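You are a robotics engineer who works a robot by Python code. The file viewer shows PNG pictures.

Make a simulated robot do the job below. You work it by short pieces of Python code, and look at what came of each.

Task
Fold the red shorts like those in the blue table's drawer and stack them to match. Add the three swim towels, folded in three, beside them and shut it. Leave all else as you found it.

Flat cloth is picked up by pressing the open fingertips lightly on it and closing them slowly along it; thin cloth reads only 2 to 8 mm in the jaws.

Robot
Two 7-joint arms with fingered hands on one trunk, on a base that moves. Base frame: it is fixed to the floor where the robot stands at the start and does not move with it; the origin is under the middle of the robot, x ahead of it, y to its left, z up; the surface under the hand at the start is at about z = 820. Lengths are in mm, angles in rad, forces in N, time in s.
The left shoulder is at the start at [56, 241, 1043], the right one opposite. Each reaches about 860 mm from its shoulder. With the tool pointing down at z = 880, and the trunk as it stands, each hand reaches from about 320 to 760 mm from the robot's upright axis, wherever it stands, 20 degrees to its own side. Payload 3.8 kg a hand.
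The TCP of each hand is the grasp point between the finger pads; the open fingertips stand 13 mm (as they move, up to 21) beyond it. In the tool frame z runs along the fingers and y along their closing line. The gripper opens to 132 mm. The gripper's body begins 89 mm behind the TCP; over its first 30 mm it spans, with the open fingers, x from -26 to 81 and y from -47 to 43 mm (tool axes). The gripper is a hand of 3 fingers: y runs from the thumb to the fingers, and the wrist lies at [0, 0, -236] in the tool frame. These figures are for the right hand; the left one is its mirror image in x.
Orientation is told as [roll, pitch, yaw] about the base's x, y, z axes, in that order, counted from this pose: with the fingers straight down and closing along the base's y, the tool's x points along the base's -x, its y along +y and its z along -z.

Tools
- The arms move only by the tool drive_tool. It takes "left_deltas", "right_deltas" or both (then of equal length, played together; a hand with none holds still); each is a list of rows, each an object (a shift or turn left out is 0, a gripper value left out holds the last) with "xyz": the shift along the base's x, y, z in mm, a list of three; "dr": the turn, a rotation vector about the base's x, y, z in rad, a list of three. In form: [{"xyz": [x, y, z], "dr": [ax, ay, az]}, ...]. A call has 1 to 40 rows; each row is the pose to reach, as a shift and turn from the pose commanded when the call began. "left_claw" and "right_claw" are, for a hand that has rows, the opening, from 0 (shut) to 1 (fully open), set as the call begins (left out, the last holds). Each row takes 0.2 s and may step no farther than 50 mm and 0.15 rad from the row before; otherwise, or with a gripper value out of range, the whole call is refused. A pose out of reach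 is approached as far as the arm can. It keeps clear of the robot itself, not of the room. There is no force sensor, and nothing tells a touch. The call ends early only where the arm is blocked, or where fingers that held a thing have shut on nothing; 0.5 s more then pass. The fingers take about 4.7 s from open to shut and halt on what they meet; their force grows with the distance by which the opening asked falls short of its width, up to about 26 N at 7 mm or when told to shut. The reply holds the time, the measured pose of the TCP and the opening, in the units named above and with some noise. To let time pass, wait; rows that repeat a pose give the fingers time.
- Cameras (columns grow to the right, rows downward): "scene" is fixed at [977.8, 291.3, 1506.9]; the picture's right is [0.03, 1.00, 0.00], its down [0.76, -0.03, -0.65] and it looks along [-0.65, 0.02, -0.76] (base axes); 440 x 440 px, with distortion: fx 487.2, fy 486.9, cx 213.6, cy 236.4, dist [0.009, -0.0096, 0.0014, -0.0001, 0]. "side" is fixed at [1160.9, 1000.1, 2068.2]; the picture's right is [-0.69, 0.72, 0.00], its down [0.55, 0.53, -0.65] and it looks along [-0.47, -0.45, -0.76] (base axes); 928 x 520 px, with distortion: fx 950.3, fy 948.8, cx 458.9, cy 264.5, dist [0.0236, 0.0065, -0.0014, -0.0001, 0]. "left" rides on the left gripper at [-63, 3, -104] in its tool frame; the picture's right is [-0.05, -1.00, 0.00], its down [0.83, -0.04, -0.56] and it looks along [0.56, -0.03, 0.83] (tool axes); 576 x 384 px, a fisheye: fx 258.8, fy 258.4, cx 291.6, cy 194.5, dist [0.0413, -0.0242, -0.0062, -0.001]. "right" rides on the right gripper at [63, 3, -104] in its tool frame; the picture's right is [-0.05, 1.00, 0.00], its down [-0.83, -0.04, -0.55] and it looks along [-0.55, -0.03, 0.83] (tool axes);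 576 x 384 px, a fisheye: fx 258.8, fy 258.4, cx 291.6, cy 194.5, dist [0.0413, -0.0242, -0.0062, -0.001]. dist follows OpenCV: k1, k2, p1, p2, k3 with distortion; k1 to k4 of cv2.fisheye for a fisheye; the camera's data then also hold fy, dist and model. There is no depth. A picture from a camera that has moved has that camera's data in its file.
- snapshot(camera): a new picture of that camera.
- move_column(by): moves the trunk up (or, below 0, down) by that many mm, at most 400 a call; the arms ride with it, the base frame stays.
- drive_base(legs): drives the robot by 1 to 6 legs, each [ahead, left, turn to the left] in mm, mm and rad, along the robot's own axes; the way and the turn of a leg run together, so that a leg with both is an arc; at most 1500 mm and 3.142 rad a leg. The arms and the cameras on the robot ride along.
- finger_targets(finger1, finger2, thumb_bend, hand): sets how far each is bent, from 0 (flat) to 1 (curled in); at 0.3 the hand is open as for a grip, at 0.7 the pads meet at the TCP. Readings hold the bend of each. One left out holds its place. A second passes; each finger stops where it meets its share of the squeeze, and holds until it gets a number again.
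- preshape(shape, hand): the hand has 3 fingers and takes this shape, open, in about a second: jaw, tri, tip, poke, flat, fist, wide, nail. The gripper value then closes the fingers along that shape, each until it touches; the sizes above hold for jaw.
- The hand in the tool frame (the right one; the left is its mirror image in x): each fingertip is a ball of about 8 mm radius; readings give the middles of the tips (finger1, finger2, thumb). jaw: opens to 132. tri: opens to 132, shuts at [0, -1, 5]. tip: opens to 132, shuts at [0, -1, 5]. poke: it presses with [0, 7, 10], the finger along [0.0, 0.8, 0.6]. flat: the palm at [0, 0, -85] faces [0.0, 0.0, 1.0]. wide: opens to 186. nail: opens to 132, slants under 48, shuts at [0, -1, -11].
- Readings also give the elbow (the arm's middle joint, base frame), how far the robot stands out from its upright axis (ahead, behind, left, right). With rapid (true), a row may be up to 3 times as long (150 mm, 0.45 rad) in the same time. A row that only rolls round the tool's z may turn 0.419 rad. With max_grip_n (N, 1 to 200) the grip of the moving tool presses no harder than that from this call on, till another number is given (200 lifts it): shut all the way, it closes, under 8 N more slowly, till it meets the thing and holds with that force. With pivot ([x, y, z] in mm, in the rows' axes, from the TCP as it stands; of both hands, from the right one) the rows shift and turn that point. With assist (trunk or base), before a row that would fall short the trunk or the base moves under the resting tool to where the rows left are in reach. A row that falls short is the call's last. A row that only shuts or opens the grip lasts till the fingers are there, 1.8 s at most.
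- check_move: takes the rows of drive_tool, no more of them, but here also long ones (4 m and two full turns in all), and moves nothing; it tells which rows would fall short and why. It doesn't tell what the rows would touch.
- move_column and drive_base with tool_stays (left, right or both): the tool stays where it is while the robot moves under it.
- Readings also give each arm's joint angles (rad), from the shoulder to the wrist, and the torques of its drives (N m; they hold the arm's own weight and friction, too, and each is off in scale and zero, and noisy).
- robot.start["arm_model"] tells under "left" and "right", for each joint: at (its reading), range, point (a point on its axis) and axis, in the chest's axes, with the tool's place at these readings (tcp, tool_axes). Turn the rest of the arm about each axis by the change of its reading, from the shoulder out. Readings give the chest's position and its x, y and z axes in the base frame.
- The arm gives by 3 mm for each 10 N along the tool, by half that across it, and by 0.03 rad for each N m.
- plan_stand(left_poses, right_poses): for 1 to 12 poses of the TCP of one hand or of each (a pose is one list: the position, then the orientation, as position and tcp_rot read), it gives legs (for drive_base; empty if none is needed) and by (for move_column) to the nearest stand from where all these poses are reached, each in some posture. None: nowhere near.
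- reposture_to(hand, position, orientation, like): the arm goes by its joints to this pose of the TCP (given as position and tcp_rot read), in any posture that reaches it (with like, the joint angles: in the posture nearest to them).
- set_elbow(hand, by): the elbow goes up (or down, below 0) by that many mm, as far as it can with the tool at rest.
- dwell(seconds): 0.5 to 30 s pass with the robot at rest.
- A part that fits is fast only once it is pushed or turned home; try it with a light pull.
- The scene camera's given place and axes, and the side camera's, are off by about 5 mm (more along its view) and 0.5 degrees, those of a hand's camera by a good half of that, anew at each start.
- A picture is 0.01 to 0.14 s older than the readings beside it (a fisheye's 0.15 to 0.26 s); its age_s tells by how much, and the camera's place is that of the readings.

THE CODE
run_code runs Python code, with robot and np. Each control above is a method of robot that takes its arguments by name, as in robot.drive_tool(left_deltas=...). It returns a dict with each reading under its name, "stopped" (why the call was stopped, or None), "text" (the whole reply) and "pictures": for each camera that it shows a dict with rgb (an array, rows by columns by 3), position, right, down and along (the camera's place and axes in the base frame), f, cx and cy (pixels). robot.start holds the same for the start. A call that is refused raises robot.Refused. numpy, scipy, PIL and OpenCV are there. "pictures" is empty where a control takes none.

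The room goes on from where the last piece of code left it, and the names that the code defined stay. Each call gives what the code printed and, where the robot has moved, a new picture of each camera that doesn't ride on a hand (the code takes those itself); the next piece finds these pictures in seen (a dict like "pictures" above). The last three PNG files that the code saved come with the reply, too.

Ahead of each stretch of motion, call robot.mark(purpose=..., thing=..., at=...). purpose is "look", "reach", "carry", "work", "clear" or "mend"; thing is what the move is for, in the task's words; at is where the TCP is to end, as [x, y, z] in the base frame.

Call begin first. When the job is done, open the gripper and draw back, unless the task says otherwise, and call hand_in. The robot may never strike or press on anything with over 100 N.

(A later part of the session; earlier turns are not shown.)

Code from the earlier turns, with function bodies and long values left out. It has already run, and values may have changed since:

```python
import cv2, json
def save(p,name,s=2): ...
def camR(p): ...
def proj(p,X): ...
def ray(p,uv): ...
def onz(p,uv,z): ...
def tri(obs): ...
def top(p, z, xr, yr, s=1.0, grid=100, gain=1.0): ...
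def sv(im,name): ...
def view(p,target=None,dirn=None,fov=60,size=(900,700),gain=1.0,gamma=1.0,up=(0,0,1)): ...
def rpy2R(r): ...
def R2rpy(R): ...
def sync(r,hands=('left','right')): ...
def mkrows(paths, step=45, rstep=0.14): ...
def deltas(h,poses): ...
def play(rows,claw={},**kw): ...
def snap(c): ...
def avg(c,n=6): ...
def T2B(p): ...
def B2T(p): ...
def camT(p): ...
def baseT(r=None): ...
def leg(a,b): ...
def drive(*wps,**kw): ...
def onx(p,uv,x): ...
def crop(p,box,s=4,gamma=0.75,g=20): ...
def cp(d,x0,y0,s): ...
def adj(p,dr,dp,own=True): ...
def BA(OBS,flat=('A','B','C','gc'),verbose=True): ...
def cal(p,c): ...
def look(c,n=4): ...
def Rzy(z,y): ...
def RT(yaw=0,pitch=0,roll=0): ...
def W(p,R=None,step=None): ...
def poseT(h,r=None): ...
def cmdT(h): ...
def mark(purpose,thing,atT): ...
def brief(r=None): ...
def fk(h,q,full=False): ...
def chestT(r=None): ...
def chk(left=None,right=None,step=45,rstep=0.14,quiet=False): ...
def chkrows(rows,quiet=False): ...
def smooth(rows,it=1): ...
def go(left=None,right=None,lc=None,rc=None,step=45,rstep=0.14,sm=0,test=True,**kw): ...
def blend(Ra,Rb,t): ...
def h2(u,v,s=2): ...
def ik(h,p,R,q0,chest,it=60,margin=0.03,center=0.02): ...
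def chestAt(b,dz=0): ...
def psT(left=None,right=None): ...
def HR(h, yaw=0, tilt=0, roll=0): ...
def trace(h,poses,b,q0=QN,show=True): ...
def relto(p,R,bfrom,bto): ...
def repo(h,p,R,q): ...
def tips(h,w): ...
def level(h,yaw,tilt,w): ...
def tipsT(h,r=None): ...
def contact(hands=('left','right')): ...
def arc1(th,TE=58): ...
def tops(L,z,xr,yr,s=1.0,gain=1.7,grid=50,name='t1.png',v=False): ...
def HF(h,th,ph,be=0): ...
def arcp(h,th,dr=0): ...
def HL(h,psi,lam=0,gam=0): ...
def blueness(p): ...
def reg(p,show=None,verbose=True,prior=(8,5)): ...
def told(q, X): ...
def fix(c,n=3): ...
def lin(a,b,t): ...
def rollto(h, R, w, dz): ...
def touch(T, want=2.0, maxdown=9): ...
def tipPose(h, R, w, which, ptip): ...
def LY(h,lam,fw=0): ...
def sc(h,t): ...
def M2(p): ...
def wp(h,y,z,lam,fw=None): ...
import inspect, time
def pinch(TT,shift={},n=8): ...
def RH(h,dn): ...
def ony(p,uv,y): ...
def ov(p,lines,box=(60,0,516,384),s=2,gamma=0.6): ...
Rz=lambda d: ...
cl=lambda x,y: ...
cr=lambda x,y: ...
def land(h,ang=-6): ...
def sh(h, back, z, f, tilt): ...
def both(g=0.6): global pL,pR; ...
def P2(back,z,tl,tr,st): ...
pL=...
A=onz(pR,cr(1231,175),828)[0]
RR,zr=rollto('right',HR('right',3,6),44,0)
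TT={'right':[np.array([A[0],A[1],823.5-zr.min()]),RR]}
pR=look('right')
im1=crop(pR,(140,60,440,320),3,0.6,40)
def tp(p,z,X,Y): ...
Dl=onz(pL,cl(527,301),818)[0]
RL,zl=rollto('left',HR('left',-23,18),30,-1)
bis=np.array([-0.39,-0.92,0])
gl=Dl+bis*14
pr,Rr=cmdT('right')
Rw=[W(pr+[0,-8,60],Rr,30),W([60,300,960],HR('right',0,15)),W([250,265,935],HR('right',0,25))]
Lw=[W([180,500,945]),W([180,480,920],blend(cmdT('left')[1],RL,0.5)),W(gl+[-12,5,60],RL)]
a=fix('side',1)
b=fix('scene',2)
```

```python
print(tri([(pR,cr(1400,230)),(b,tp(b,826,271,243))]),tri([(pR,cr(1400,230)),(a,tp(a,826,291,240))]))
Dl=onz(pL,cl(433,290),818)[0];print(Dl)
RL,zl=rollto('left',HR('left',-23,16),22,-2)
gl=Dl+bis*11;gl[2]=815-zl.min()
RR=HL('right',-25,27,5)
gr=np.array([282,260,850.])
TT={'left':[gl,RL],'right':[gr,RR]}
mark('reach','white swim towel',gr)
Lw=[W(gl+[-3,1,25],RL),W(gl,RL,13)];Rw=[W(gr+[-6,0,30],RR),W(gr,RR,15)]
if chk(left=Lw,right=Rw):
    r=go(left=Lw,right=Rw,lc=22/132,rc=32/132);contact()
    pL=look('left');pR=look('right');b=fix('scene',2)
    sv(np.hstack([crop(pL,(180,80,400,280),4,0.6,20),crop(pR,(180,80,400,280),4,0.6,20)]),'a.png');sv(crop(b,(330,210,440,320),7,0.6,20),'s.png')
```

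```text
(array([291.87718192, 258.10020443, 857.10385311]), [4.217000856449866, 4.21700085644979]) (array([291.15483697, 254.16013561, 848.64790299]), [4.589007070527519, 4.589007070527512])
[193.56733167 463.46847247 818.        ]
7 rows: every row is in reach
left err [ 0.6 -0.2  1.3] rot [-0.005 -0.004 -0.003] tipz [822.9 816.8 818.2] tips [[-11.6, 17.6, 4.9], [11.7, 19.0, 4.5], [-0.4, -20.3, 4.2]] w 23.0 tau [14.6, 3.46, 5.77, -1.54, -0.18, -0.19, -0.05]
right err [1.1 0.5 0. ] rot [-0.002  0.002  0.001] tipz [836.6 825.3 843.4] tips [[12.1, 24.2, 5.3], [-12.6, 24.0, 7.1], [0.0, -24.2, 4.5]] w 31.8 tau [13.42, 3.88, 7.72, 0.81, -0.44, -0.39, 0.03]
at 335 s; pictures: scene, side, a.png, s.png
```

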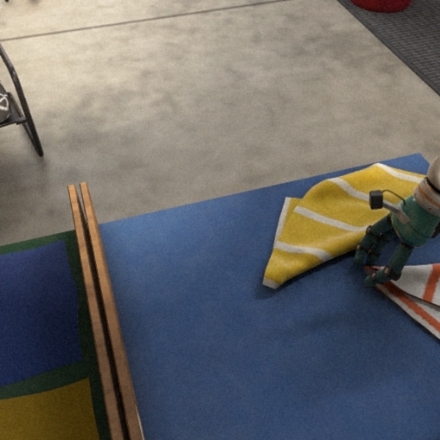

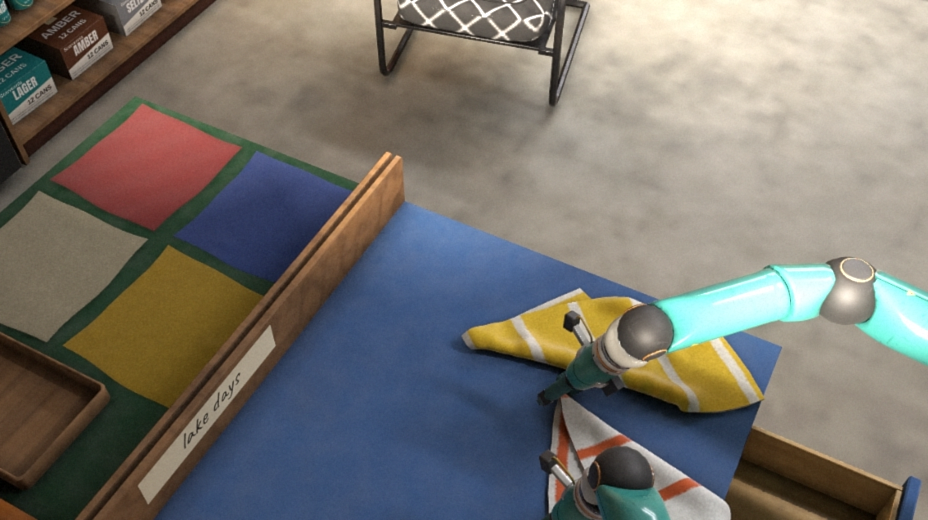

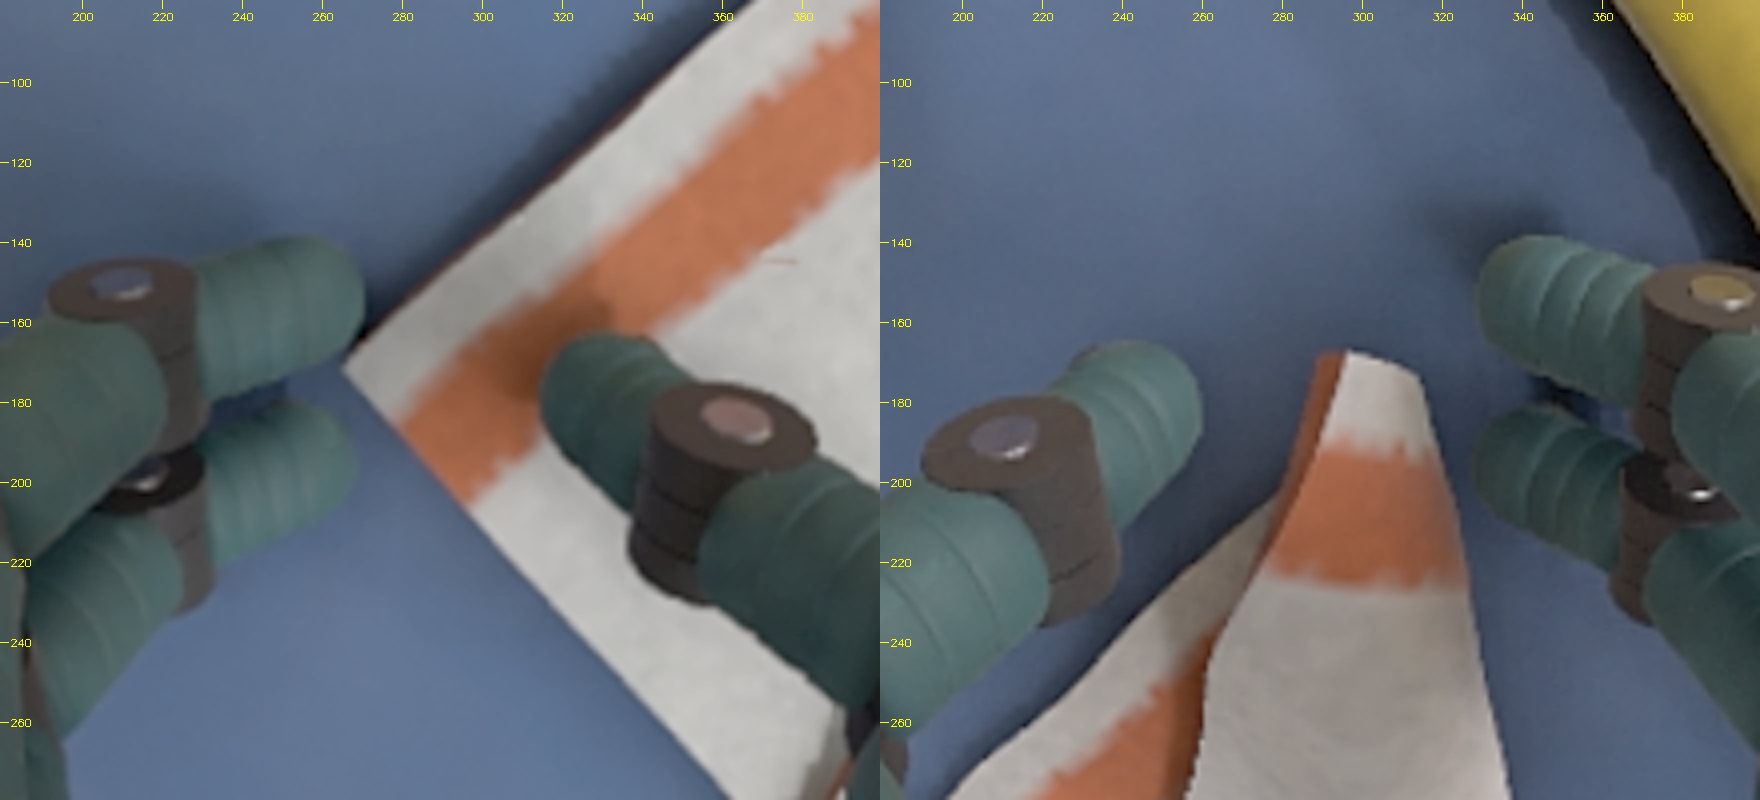

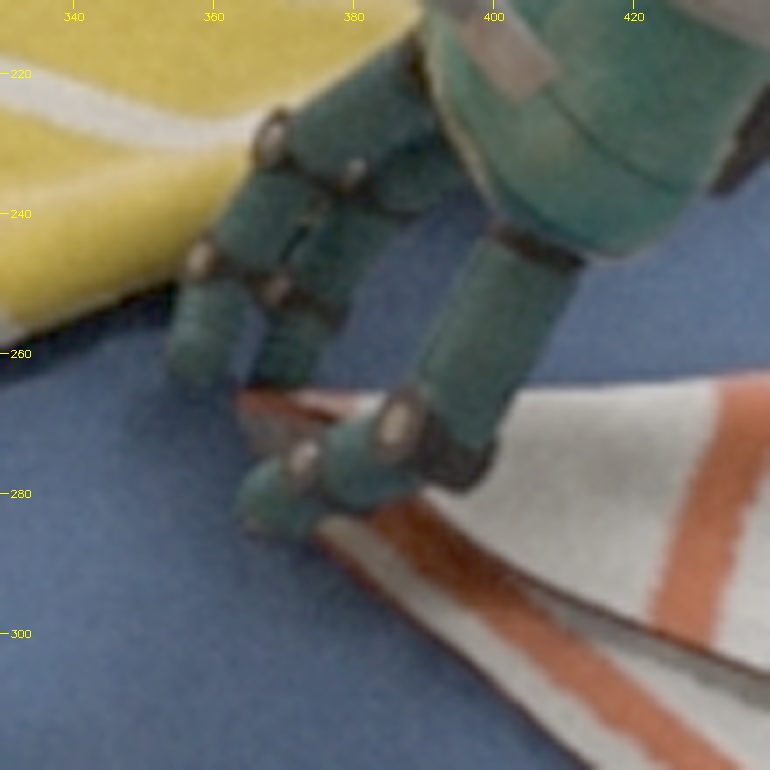

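```python
pinch(TT,{'left':np.r_[bis[:2]*10,-1],'right':[-5,2,1]},n=7);contact()
pL=look('left');pR=look('right');im=np.hstack([crop(pL,(180,80,400,280),4,0.6,20),crop(pR,(180,80,400,280),4,0.6,20)])
mark('work','white swim towel',[30,375,1240])
pl,Rl=cmdT('left');pr,Rr=cmdT('right');print(pl,pr,np.linalg.norm(pl-pr))
Lw=[W(pl+[-5,0,40],Rl,20),W([170,462,960],HL('left',50,20,45),35)]
Rw=[W(pr+[-8,0,25],Rr,20),W([215,262,960],HL('right',20,25,45),35)]
r=go(left=Lw,right=Rw);brief()
pL=look('left');pR=look('right')
sv(np.vstack([im,np.hstack([crop(pL,(68,0,508,384),2,0.6,40),crop(pR,(68,0,508,384),2,0.6,40)])]),'a.png')
```

```text
left err [1.  0.7 2.8] rot [-0.001 -0.006 -0.004] tipz [821.6 814.7 818.2] tips [[-11.7, 3.6, 6.0], [11.6, 2.8, 6.3], [0.5, -5.6, 5.3]] w 0.0 tau [14.41, 2.4, 5.43, -1.05, 0.02, -0.32, 0.1]
right err [ 1.1 -0.8  0.1] rot [-0.002  0.002  0.001] tipz [842.8 831.3 840.4] tips [[11.7, 1.6, 5.1], [-11.9, 5.5, 6.6], [-0.4, -7.6, 4.8]] w 0.0 tau [14.31, 3.72, 7.77, 0.54, -0.34, -0.38, -0.03]
[185.37733167 444.14847247 829.03082209] [277. 262. 851.] 205.0741918267984
t 339.9 stopped None baseT [-4.61082e+02  3.43124e+02  1.00000e-03] trunk [-343.0, 138.0] out [720.0, 280.0, 460.0, 420.0]
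left [170.3 461.9 960.7] z [ 0.24 -0.24 -0.94] y [0.77 0.64 0.03] w 0.0 bend [0.72, 0.73, 0.73] q [2.332, 1.112, -1.539, 1.496, -1.262, 1.255, -1.566] elb [ -98.  731. 1163.]
right [216.  261.7 959.9] z [ 0.3   0.3  -0.91] y [ 0.37 -0.91 -0.18] w 0.0 bend [0.75, 0.71, 0.7] q [2.046, 0.915, -1.051, 1.304, -1.574, 1.426, -1.065] elb [ -62.   -7. 1089.]
at 340 s; pictures: scene, side, a.png
```

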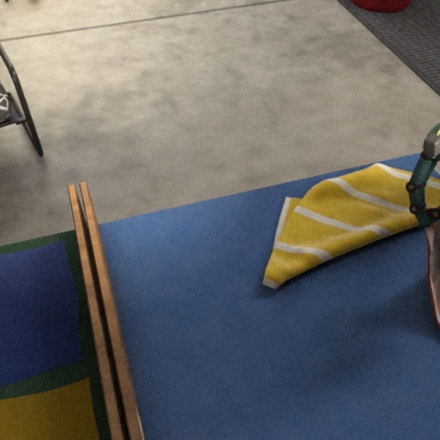

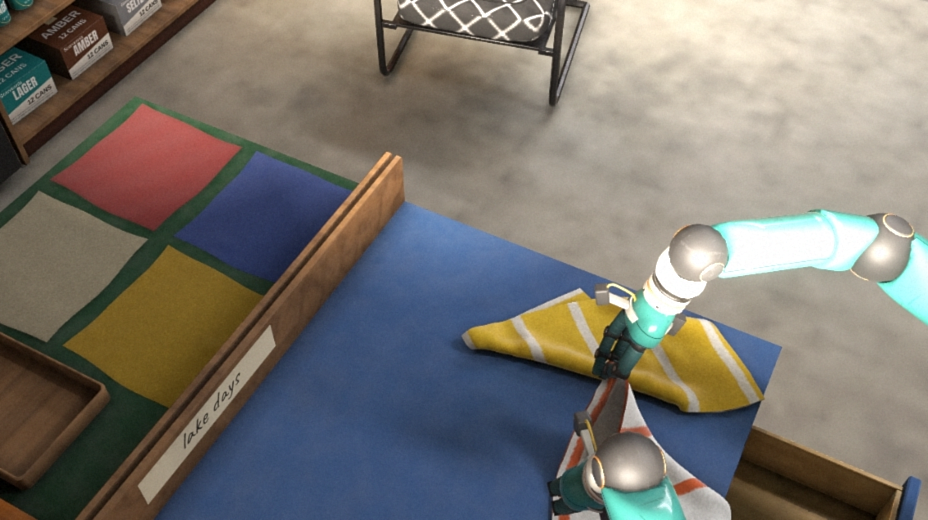

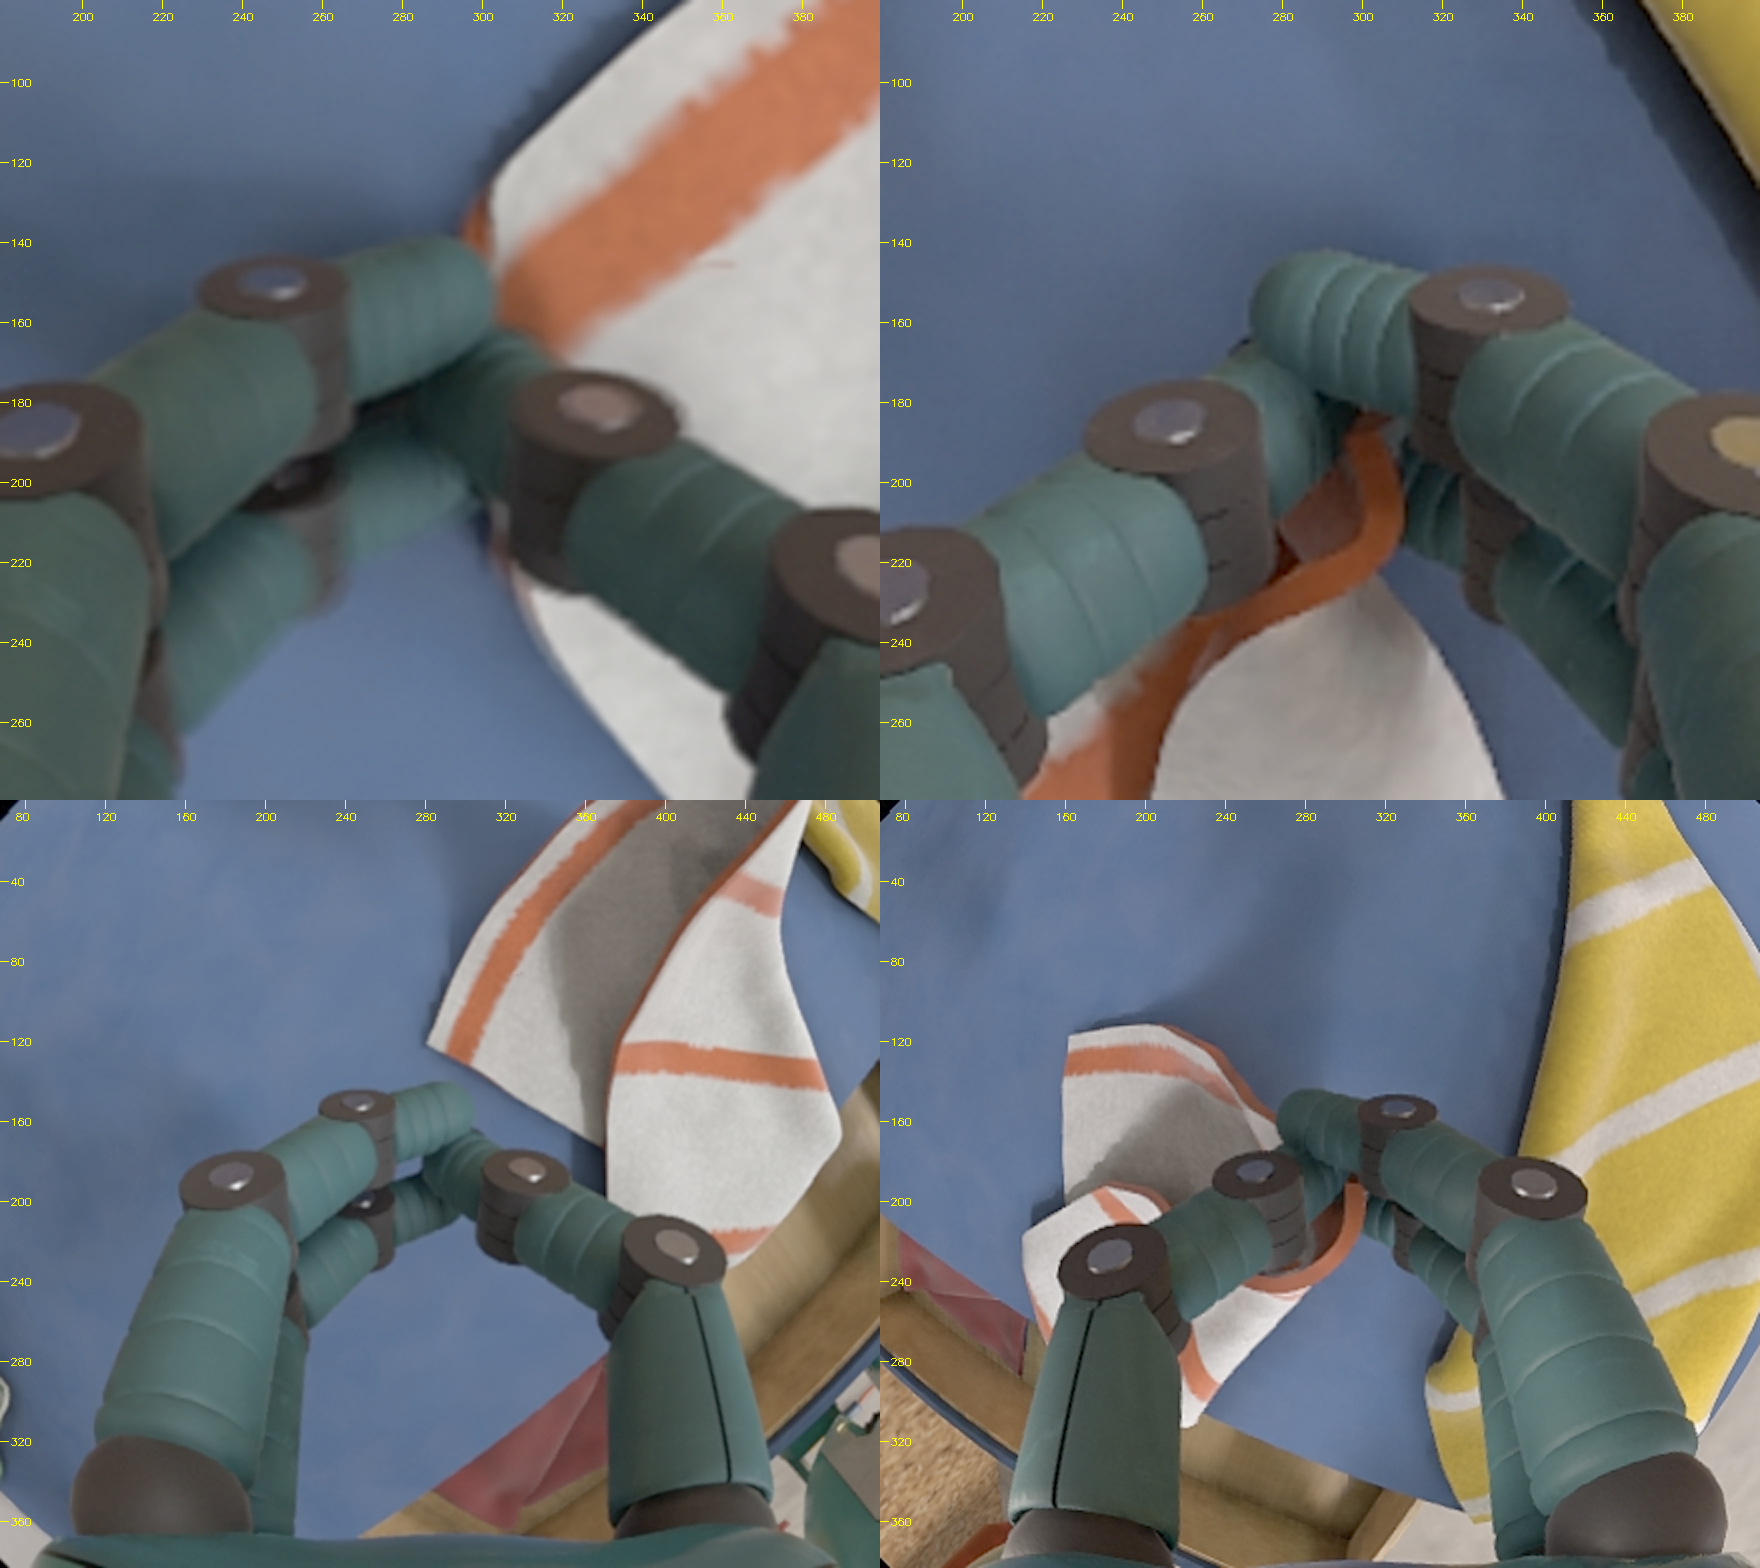

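```python
c2=lambda x,y:(x/2+68,(y-800)/2)
Dl=onz(pL,c2(427,1043),818)[0];e1=onz(pL,c2(470,935),818)[0]-Dl;e2=onz(pL,c2(590,1140),818)[0]-Dl
e1/=np.linalg.norm(e1);e2/=np.linalg.norm(e2);bis=(e1+e2)/np.linalg.norm(e1+e2);print(Dl,e1,e2,bis)
yaw=np.degrees(np.arctan2(bis[0],-bis[1]));print(yaw)
RL,zl=rollto('left',HR('left',yaw,12),38,-1.5)
gl=Dl+bis*17;gl[2]=813.5-zl.min()
TT={'left':[gl,RL]}
mark('mend','white swim towel',gl)
r=go(left=[W(gl+[-3,5,60],RL),W(gl+[0,0,20],RL,20),W(gl,RL,10)],lc=38/132);contact(['left'])
pL=look('left');im1=crop(pL,(180,80,400,280),4,0.6,20);sv(im1,'a.png')
```

```text
[199.18143839 442.07070907 818.        ] [ 0.37237086 -0.92808402  0.        ] [-0.97389225 -0.22701076  0.        ] [-0.46187977 -0.88694254  0.        ]
-27.508472474772002
left err [ 1.  -0.7  2.1] rot [-0.005  0.003 -0.001] tipz [820.2 815.6 817.3] tips [[-12.4, 26.6, 5.3], [11.9, 26.9, 4.9], [-0.4, -28.0, 4.0]] w 39.3 tau [14.92, 3.06, 5.07, -1.55, -0.18, -0.02, -0.06]
at 342 s; pictures: scene, side, a.png
```

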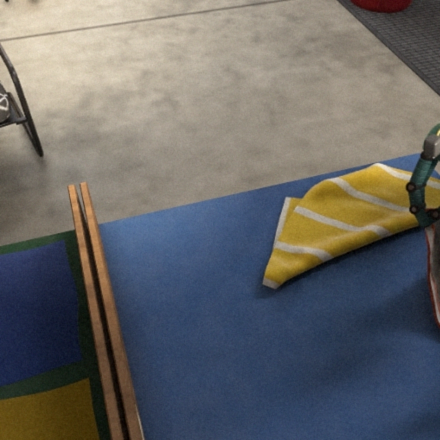

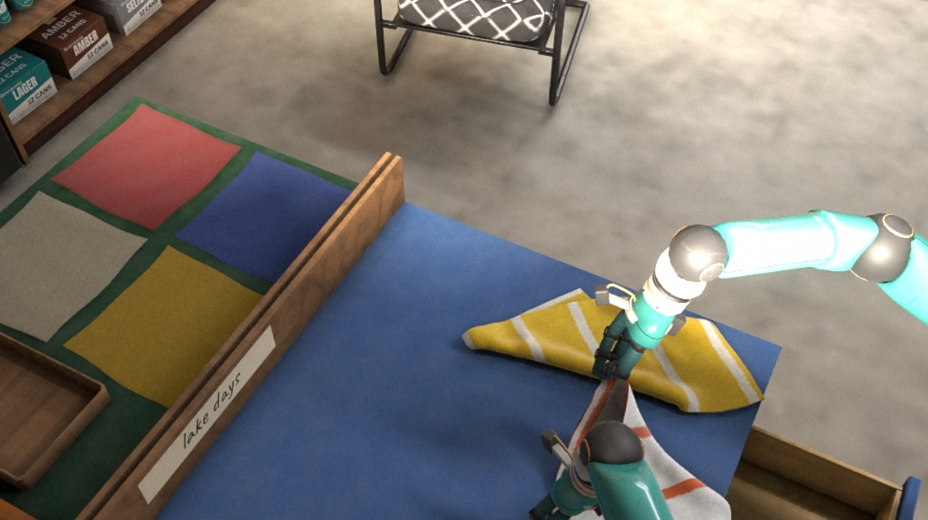

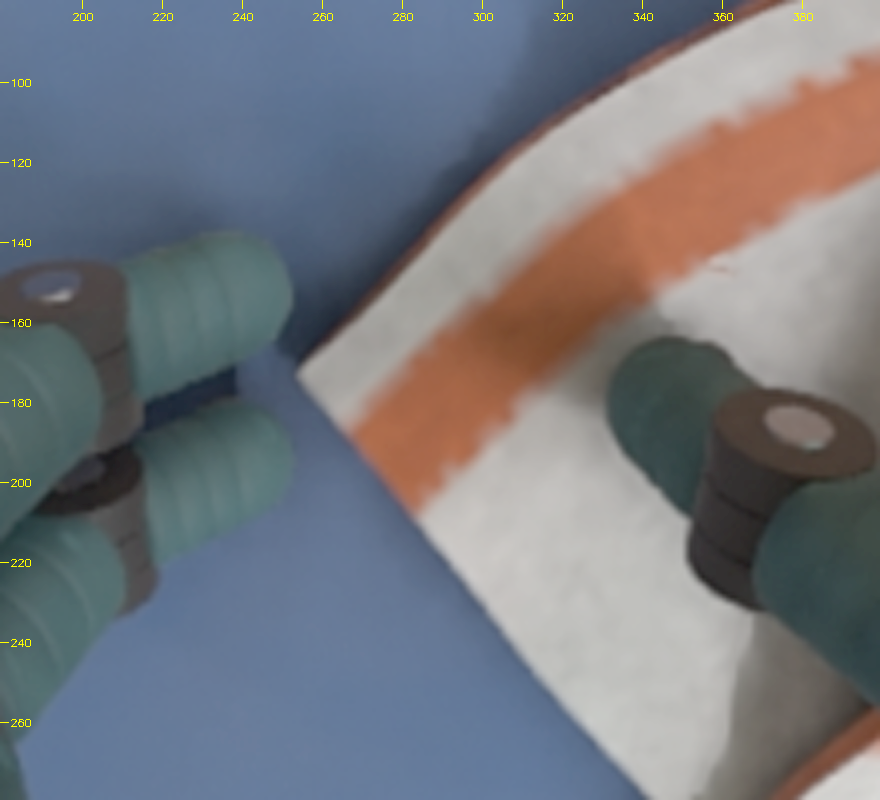

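```python
pinch(TT,{'left':np.r_[bis[:2]*4,0]},n=9);contact(['left'])
pL=look('left');im1=crop(pL,(180,80,400,280),4,0.6,20)
pl,Rl=cmdT('left')
r=go(left=[W(pl+[0,5,45],Rl,20)]);contact(['left'])
pL=look('left');sv(np.hstack([im1,crop(pL,(180,80,400,280),4,0.6,20)]),'a.png')
```

```text
left err [1.  0.5 3.5] rot [ 0.004 -0.002 -0.002] tipz [824.1 815.  819.3] tips [[-11.7, -3.5, 1.6], [11.9, 8.0, 6.4], [0.4, -5.6, 3.9]] w 0.0 tau [13.54, 2.01, 4.82, -0.11, 0.51, -0.19, 0.07]
left err [0.8 0.2 1. ] rot [0.003 0.    0.001] tipz [865.4 857.1 861.8] tips [[-11.3, -2.1, 2.8], [11.9, 8.2, 6.8], [-0.1, -5.7, 4.0]] w 0.0 tau [16.42, 3.28, 6.0, -2.12, -0.24, -0.21, 0.01]
at 348 s; pictures: scene, side, a.png
```

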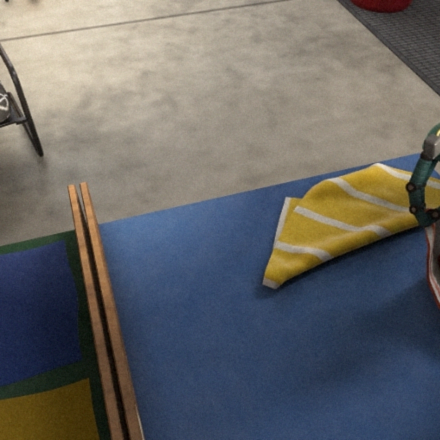

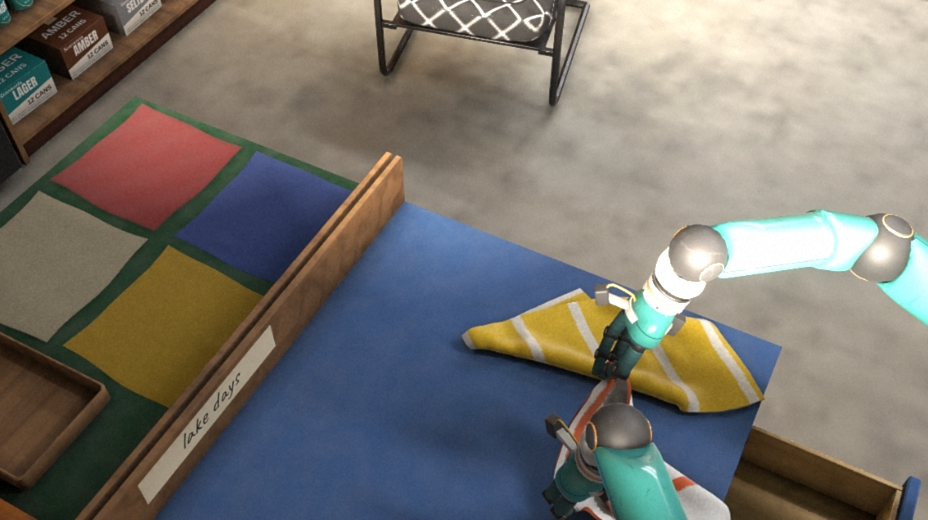

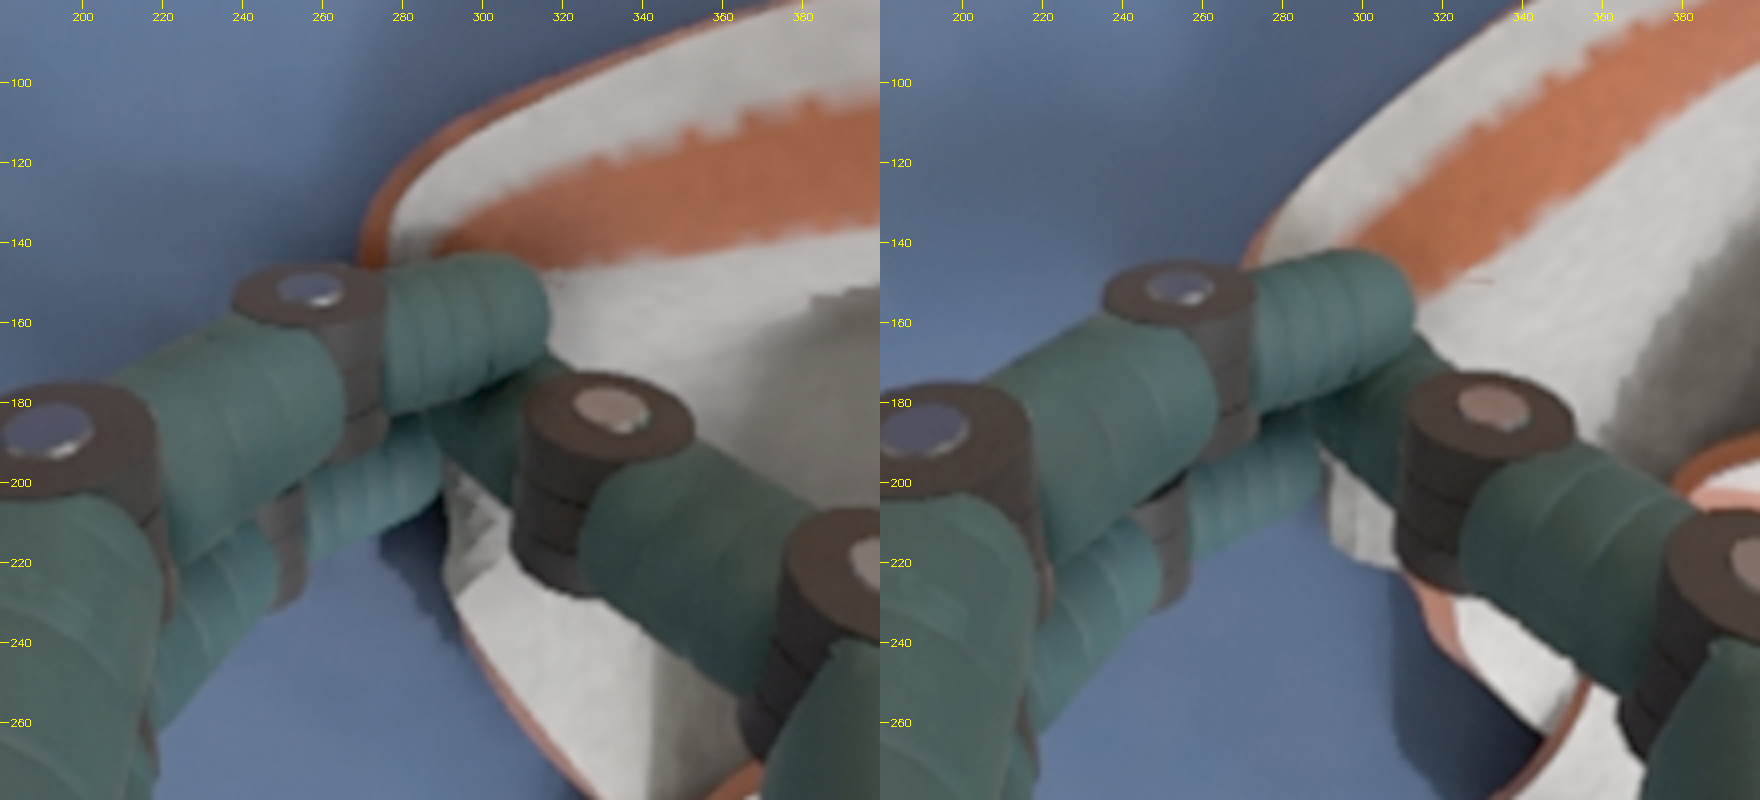

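```python
mark('work','white swim towel',[40,380,1275])
Lw=[W([170,462,965],HL('left',50,20,45)),W([110,475,1130],HL('left',75,32,45)),W([45,478,1268],HL('left',85,42,40))]
Rw=[W([205,265,985],HL('right',35,25,45)),W([120,275,1150],HL('right',65,32,45)),W([45,278,1290],HL('right',80,42,40))]
if chk(left=Lw,right=Rw,step=40):
    r=go(left=Lw,right=Rw,step=40,sm=1);brief();time.sleep(1.5)
    a=fix('side',1);pL=look('left',1);pR=look('right',1)
    sv(np.hstack([crop(pL,(60,0,516,384),2,0.8,40),crop(pR,(60,0,516,384),2,0.8,40)]),'a.png')
```

```text
13 rows: every row is in reach
t 350.7 stopped None baseT [-4.60986e+02  3.43097e+02  1.00000e-03] trunk [-343.0, 138.0] out [530.0, 280.0, 500.0, 430.0]
left [  46.2  477.9 1268.5] z [ 0.51 -0.43 -0.75] y [0.86 0.2  0.47] w 0.0 bend [0.74, 0.7, 0.7] q [2.688, 1.314, -1.115, 1.564, -1.182, 1.595, -1.997] elb [-179.  770. 1240.]
right [  46.6  277.8 1289.1] z [ 0.51  0.43 -0.74] y [ 0.86 -0.28  0.43] w 0.0 bend [0.75, 0.71, 0.7] q [2.578, 1.031, -0.81, 1.454, -1.405, 1.766, -1.777] elb [-125.  -12. 1238.]
at 353 s; pictures: scene, side, a.png
```

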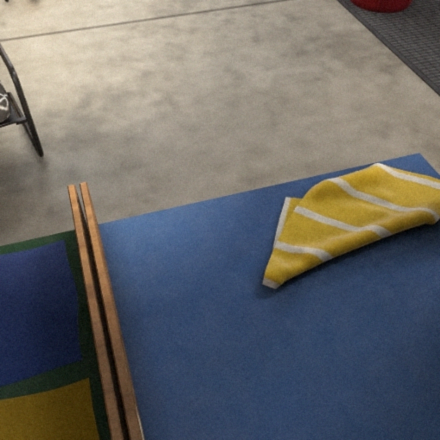

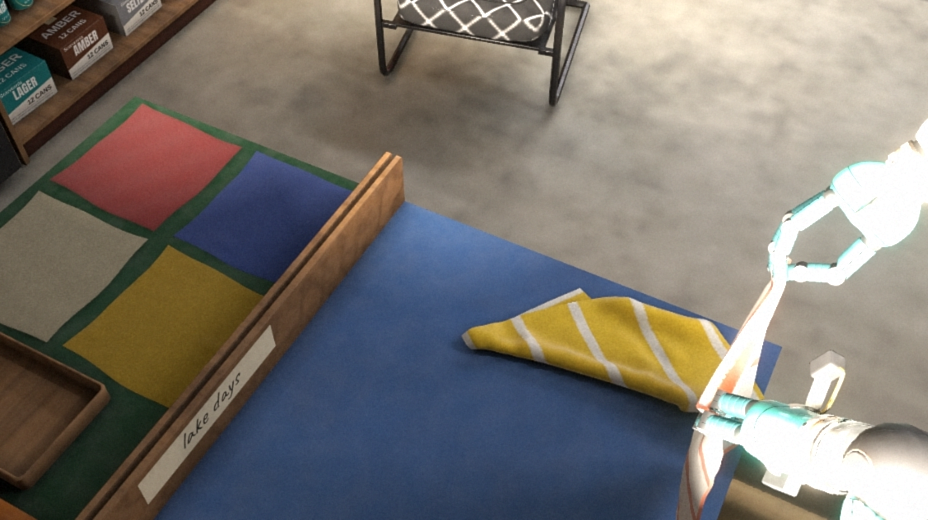

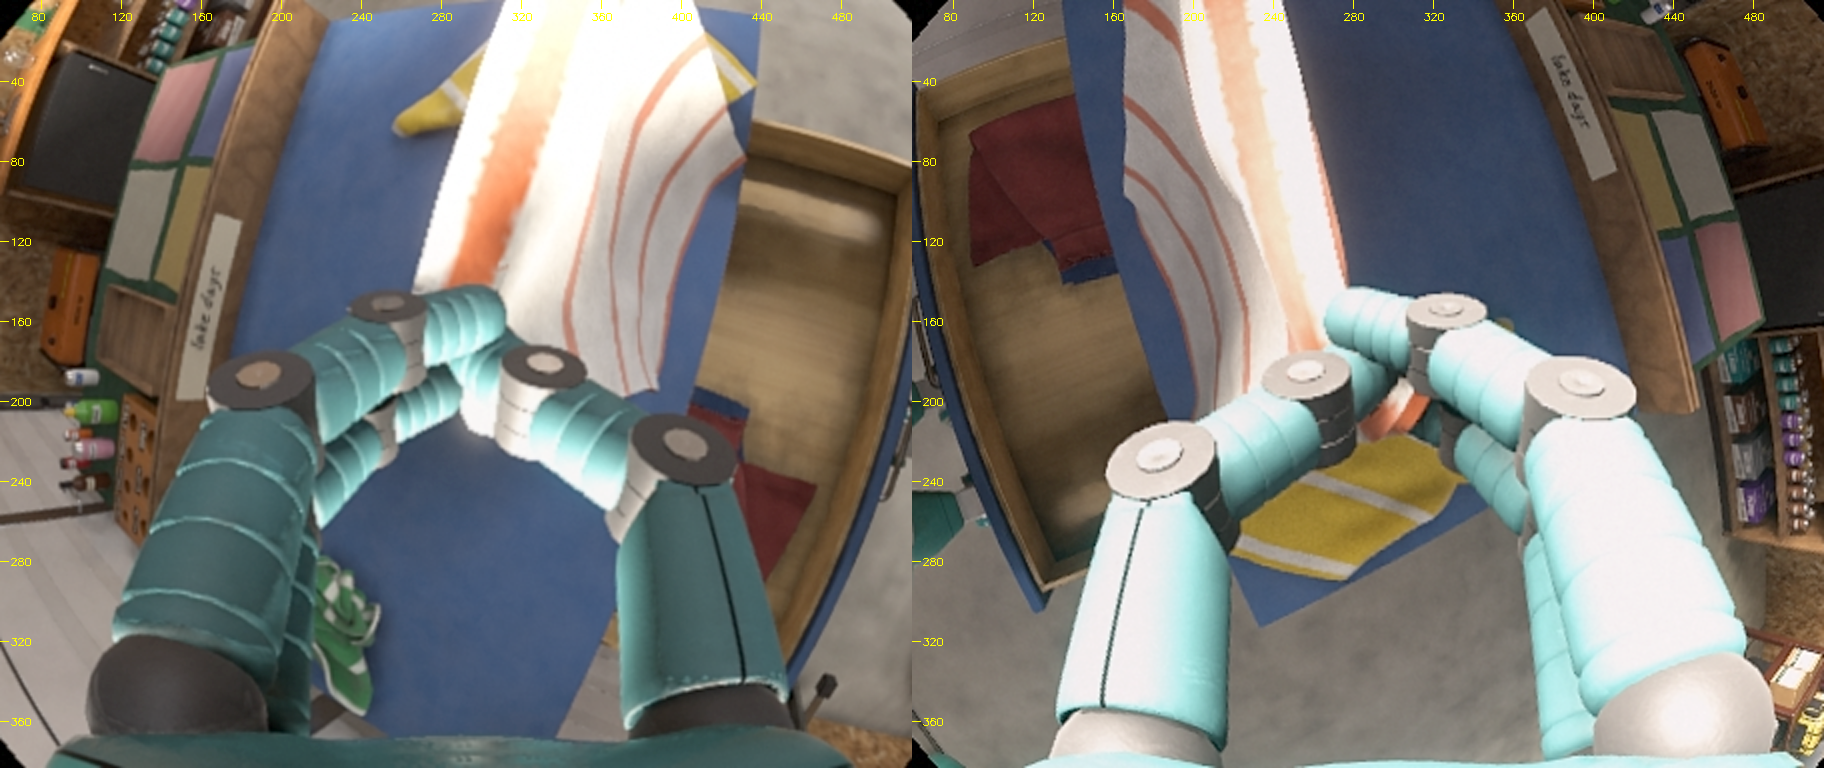

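```python
X,e=tri([(pL,cl(658,390)),(pR,cr(1125,197))]);print(X.round(),e)
print(onz(pL,cl(745,158),X[2]).round(),onz(pL,cl(690,240),X[2]).round())
print(tri([(pL,cl(630,392)),(pR,cr(1124,172))]))
```

```text
[ 26. 479. 929.] [0.5137556939240896, 0.5137556939240929]
[[ -3. 260. 929.]] [[ 31. 347. 929.]]
(array([ 34.85330732, 484.40391578, 975.66461579]), [7.95484004687627, 7.954840046876259])
at 353 s; pictures: none, as the robot has not moved
```

```python
pL=look('left',3);pR=look('right',3);qL=reg(pL);qR=reg(pR);a=fix('side',2)
sv(np.hstack([crop(pL,(330,40,450,220),5,1.0,10),crop(pR,(140,40,260,220),5,1.0,10),cv2.resize(crop(a,(660,370,760,520),6,1.0,10),(600,900))]),'a.png')
```

```text
reg n 81 rms 0.22 rot [ 2.4 -1.  -9.4] shift [-0.7  4.1  1.2]
reg n 116 rms 0.05 rot [15.6 -3.6  9.5] shift [-0.6  2.7 -2.8]
at 356 s; pictures: a.png
```

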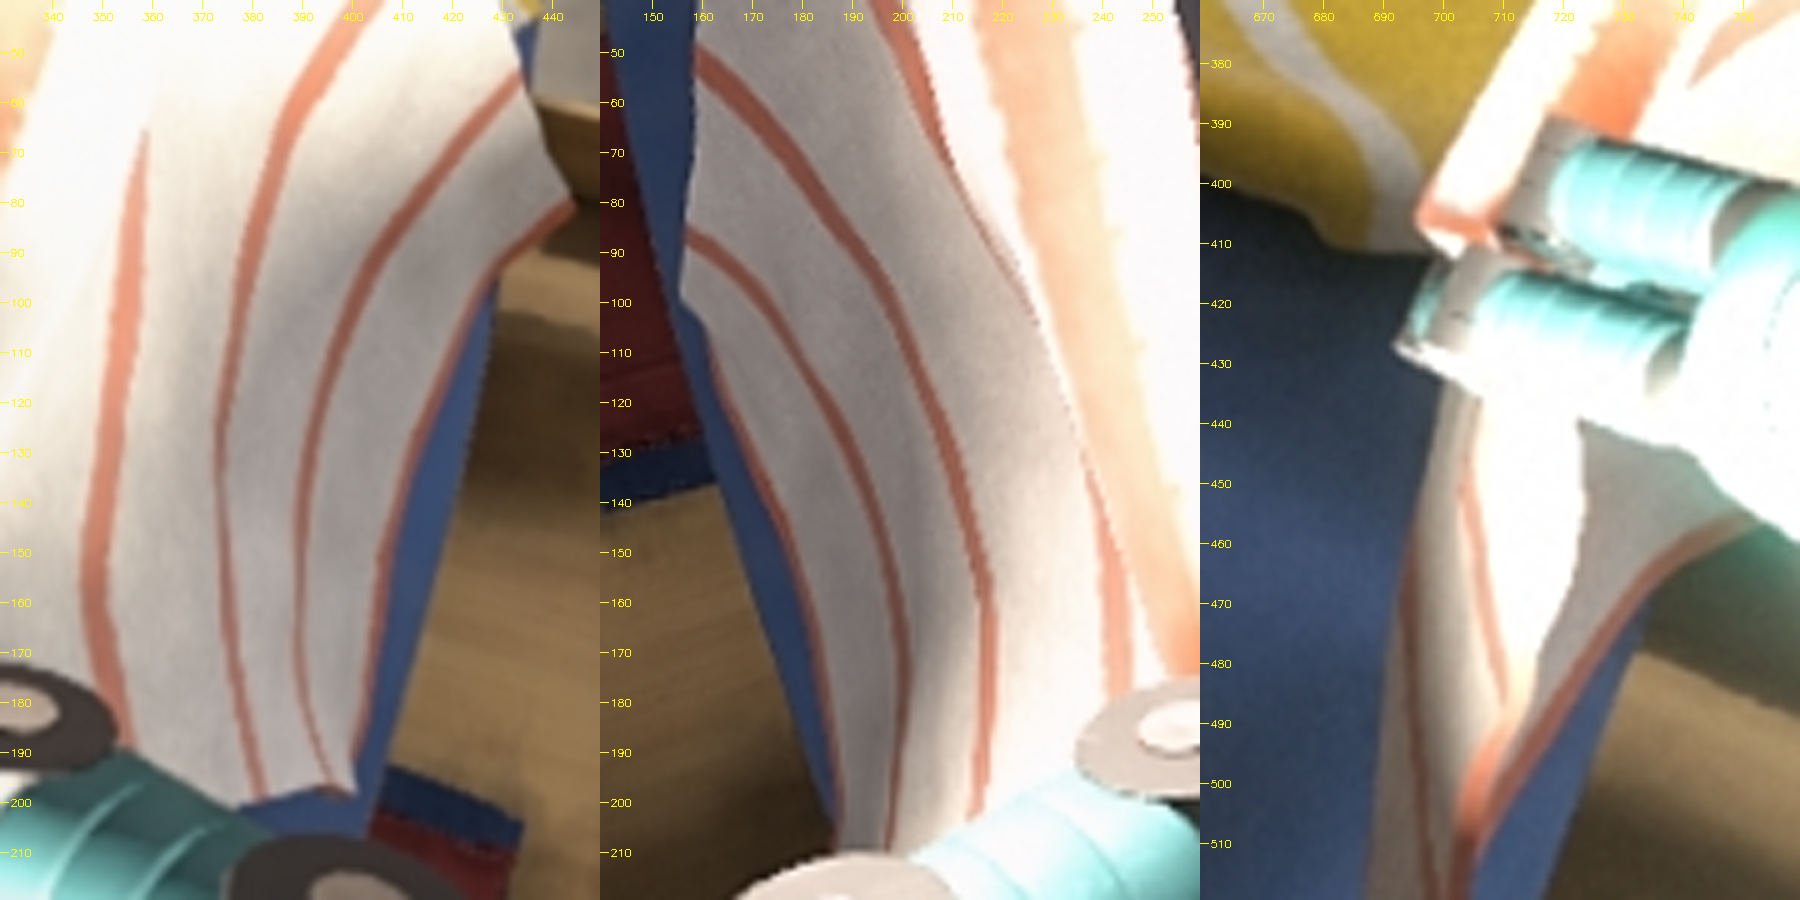

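```python
def two(X,z,lam,gam,st=None,yl=478,yr=278,dz=21,psi=(85,80),dx=0):
    return {'left':W([X,yl,z],HL('left',psi[0],lam,gam),st),'right':W([X+dx,yr,z+dz],HL('right',psi[1],lam,gam),st)}
def go2(seq,**k): return go(left=[s['left'] for s in seq],right=[s['right'] for s in seq],**k)
def chk2(seq,**k): return chk(left=[s['left'] for s in seq],right=[s['right'] for s in seq],**k)
mark('work','white swim towel',[300,378,950])
seq=[two(-15,1155,36,45,30),two(70,1135,36,42,30),two(200,1030,38,35,32),two(300,945,40,28,28,dx=8,dz=16)]
if chk2(seq):
    r=go2(seq,sm=1);brief()
    a=fix('side',1);b=fix('scene',2);both(0.7)
    tops([a,pL,pR],824,(-50,400),(200,560),s=1.6,gain=1.4)
```

```text
20 rows: every row is in reach
t 360.2 stopped None baseT [-4.61082e+02  3.43124e+02  1.00000e-03] trunk [-343.0, 138.0] out [780.0, 280.0, 450.0, 390.0]
left [299.8 477.8 946.1] z [ 0.57 -0.3  -0.77] y [0.82 0.18 0.54] w 0.0 bend [0.74, 0.7, 0.7] q [2.107, 1.033, -1.367, 1.278, -1.592, 0.951, -2.279] elb [ -77.  723. 1105.]
right [308.7 277.3 960.4] z [ 0.57  0.3  -0.77] y [ 0.82 -0.26  0.5 ] w 0.0 bend [0.75, 0.71, 0.7] q [2.019, 0.808, -1.054, 1.147, -1.833, 1.15, -2.159] elb [ -50.   22. 1071.]
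at 361 s; pictures: scene, side, a.png, t1.png
```

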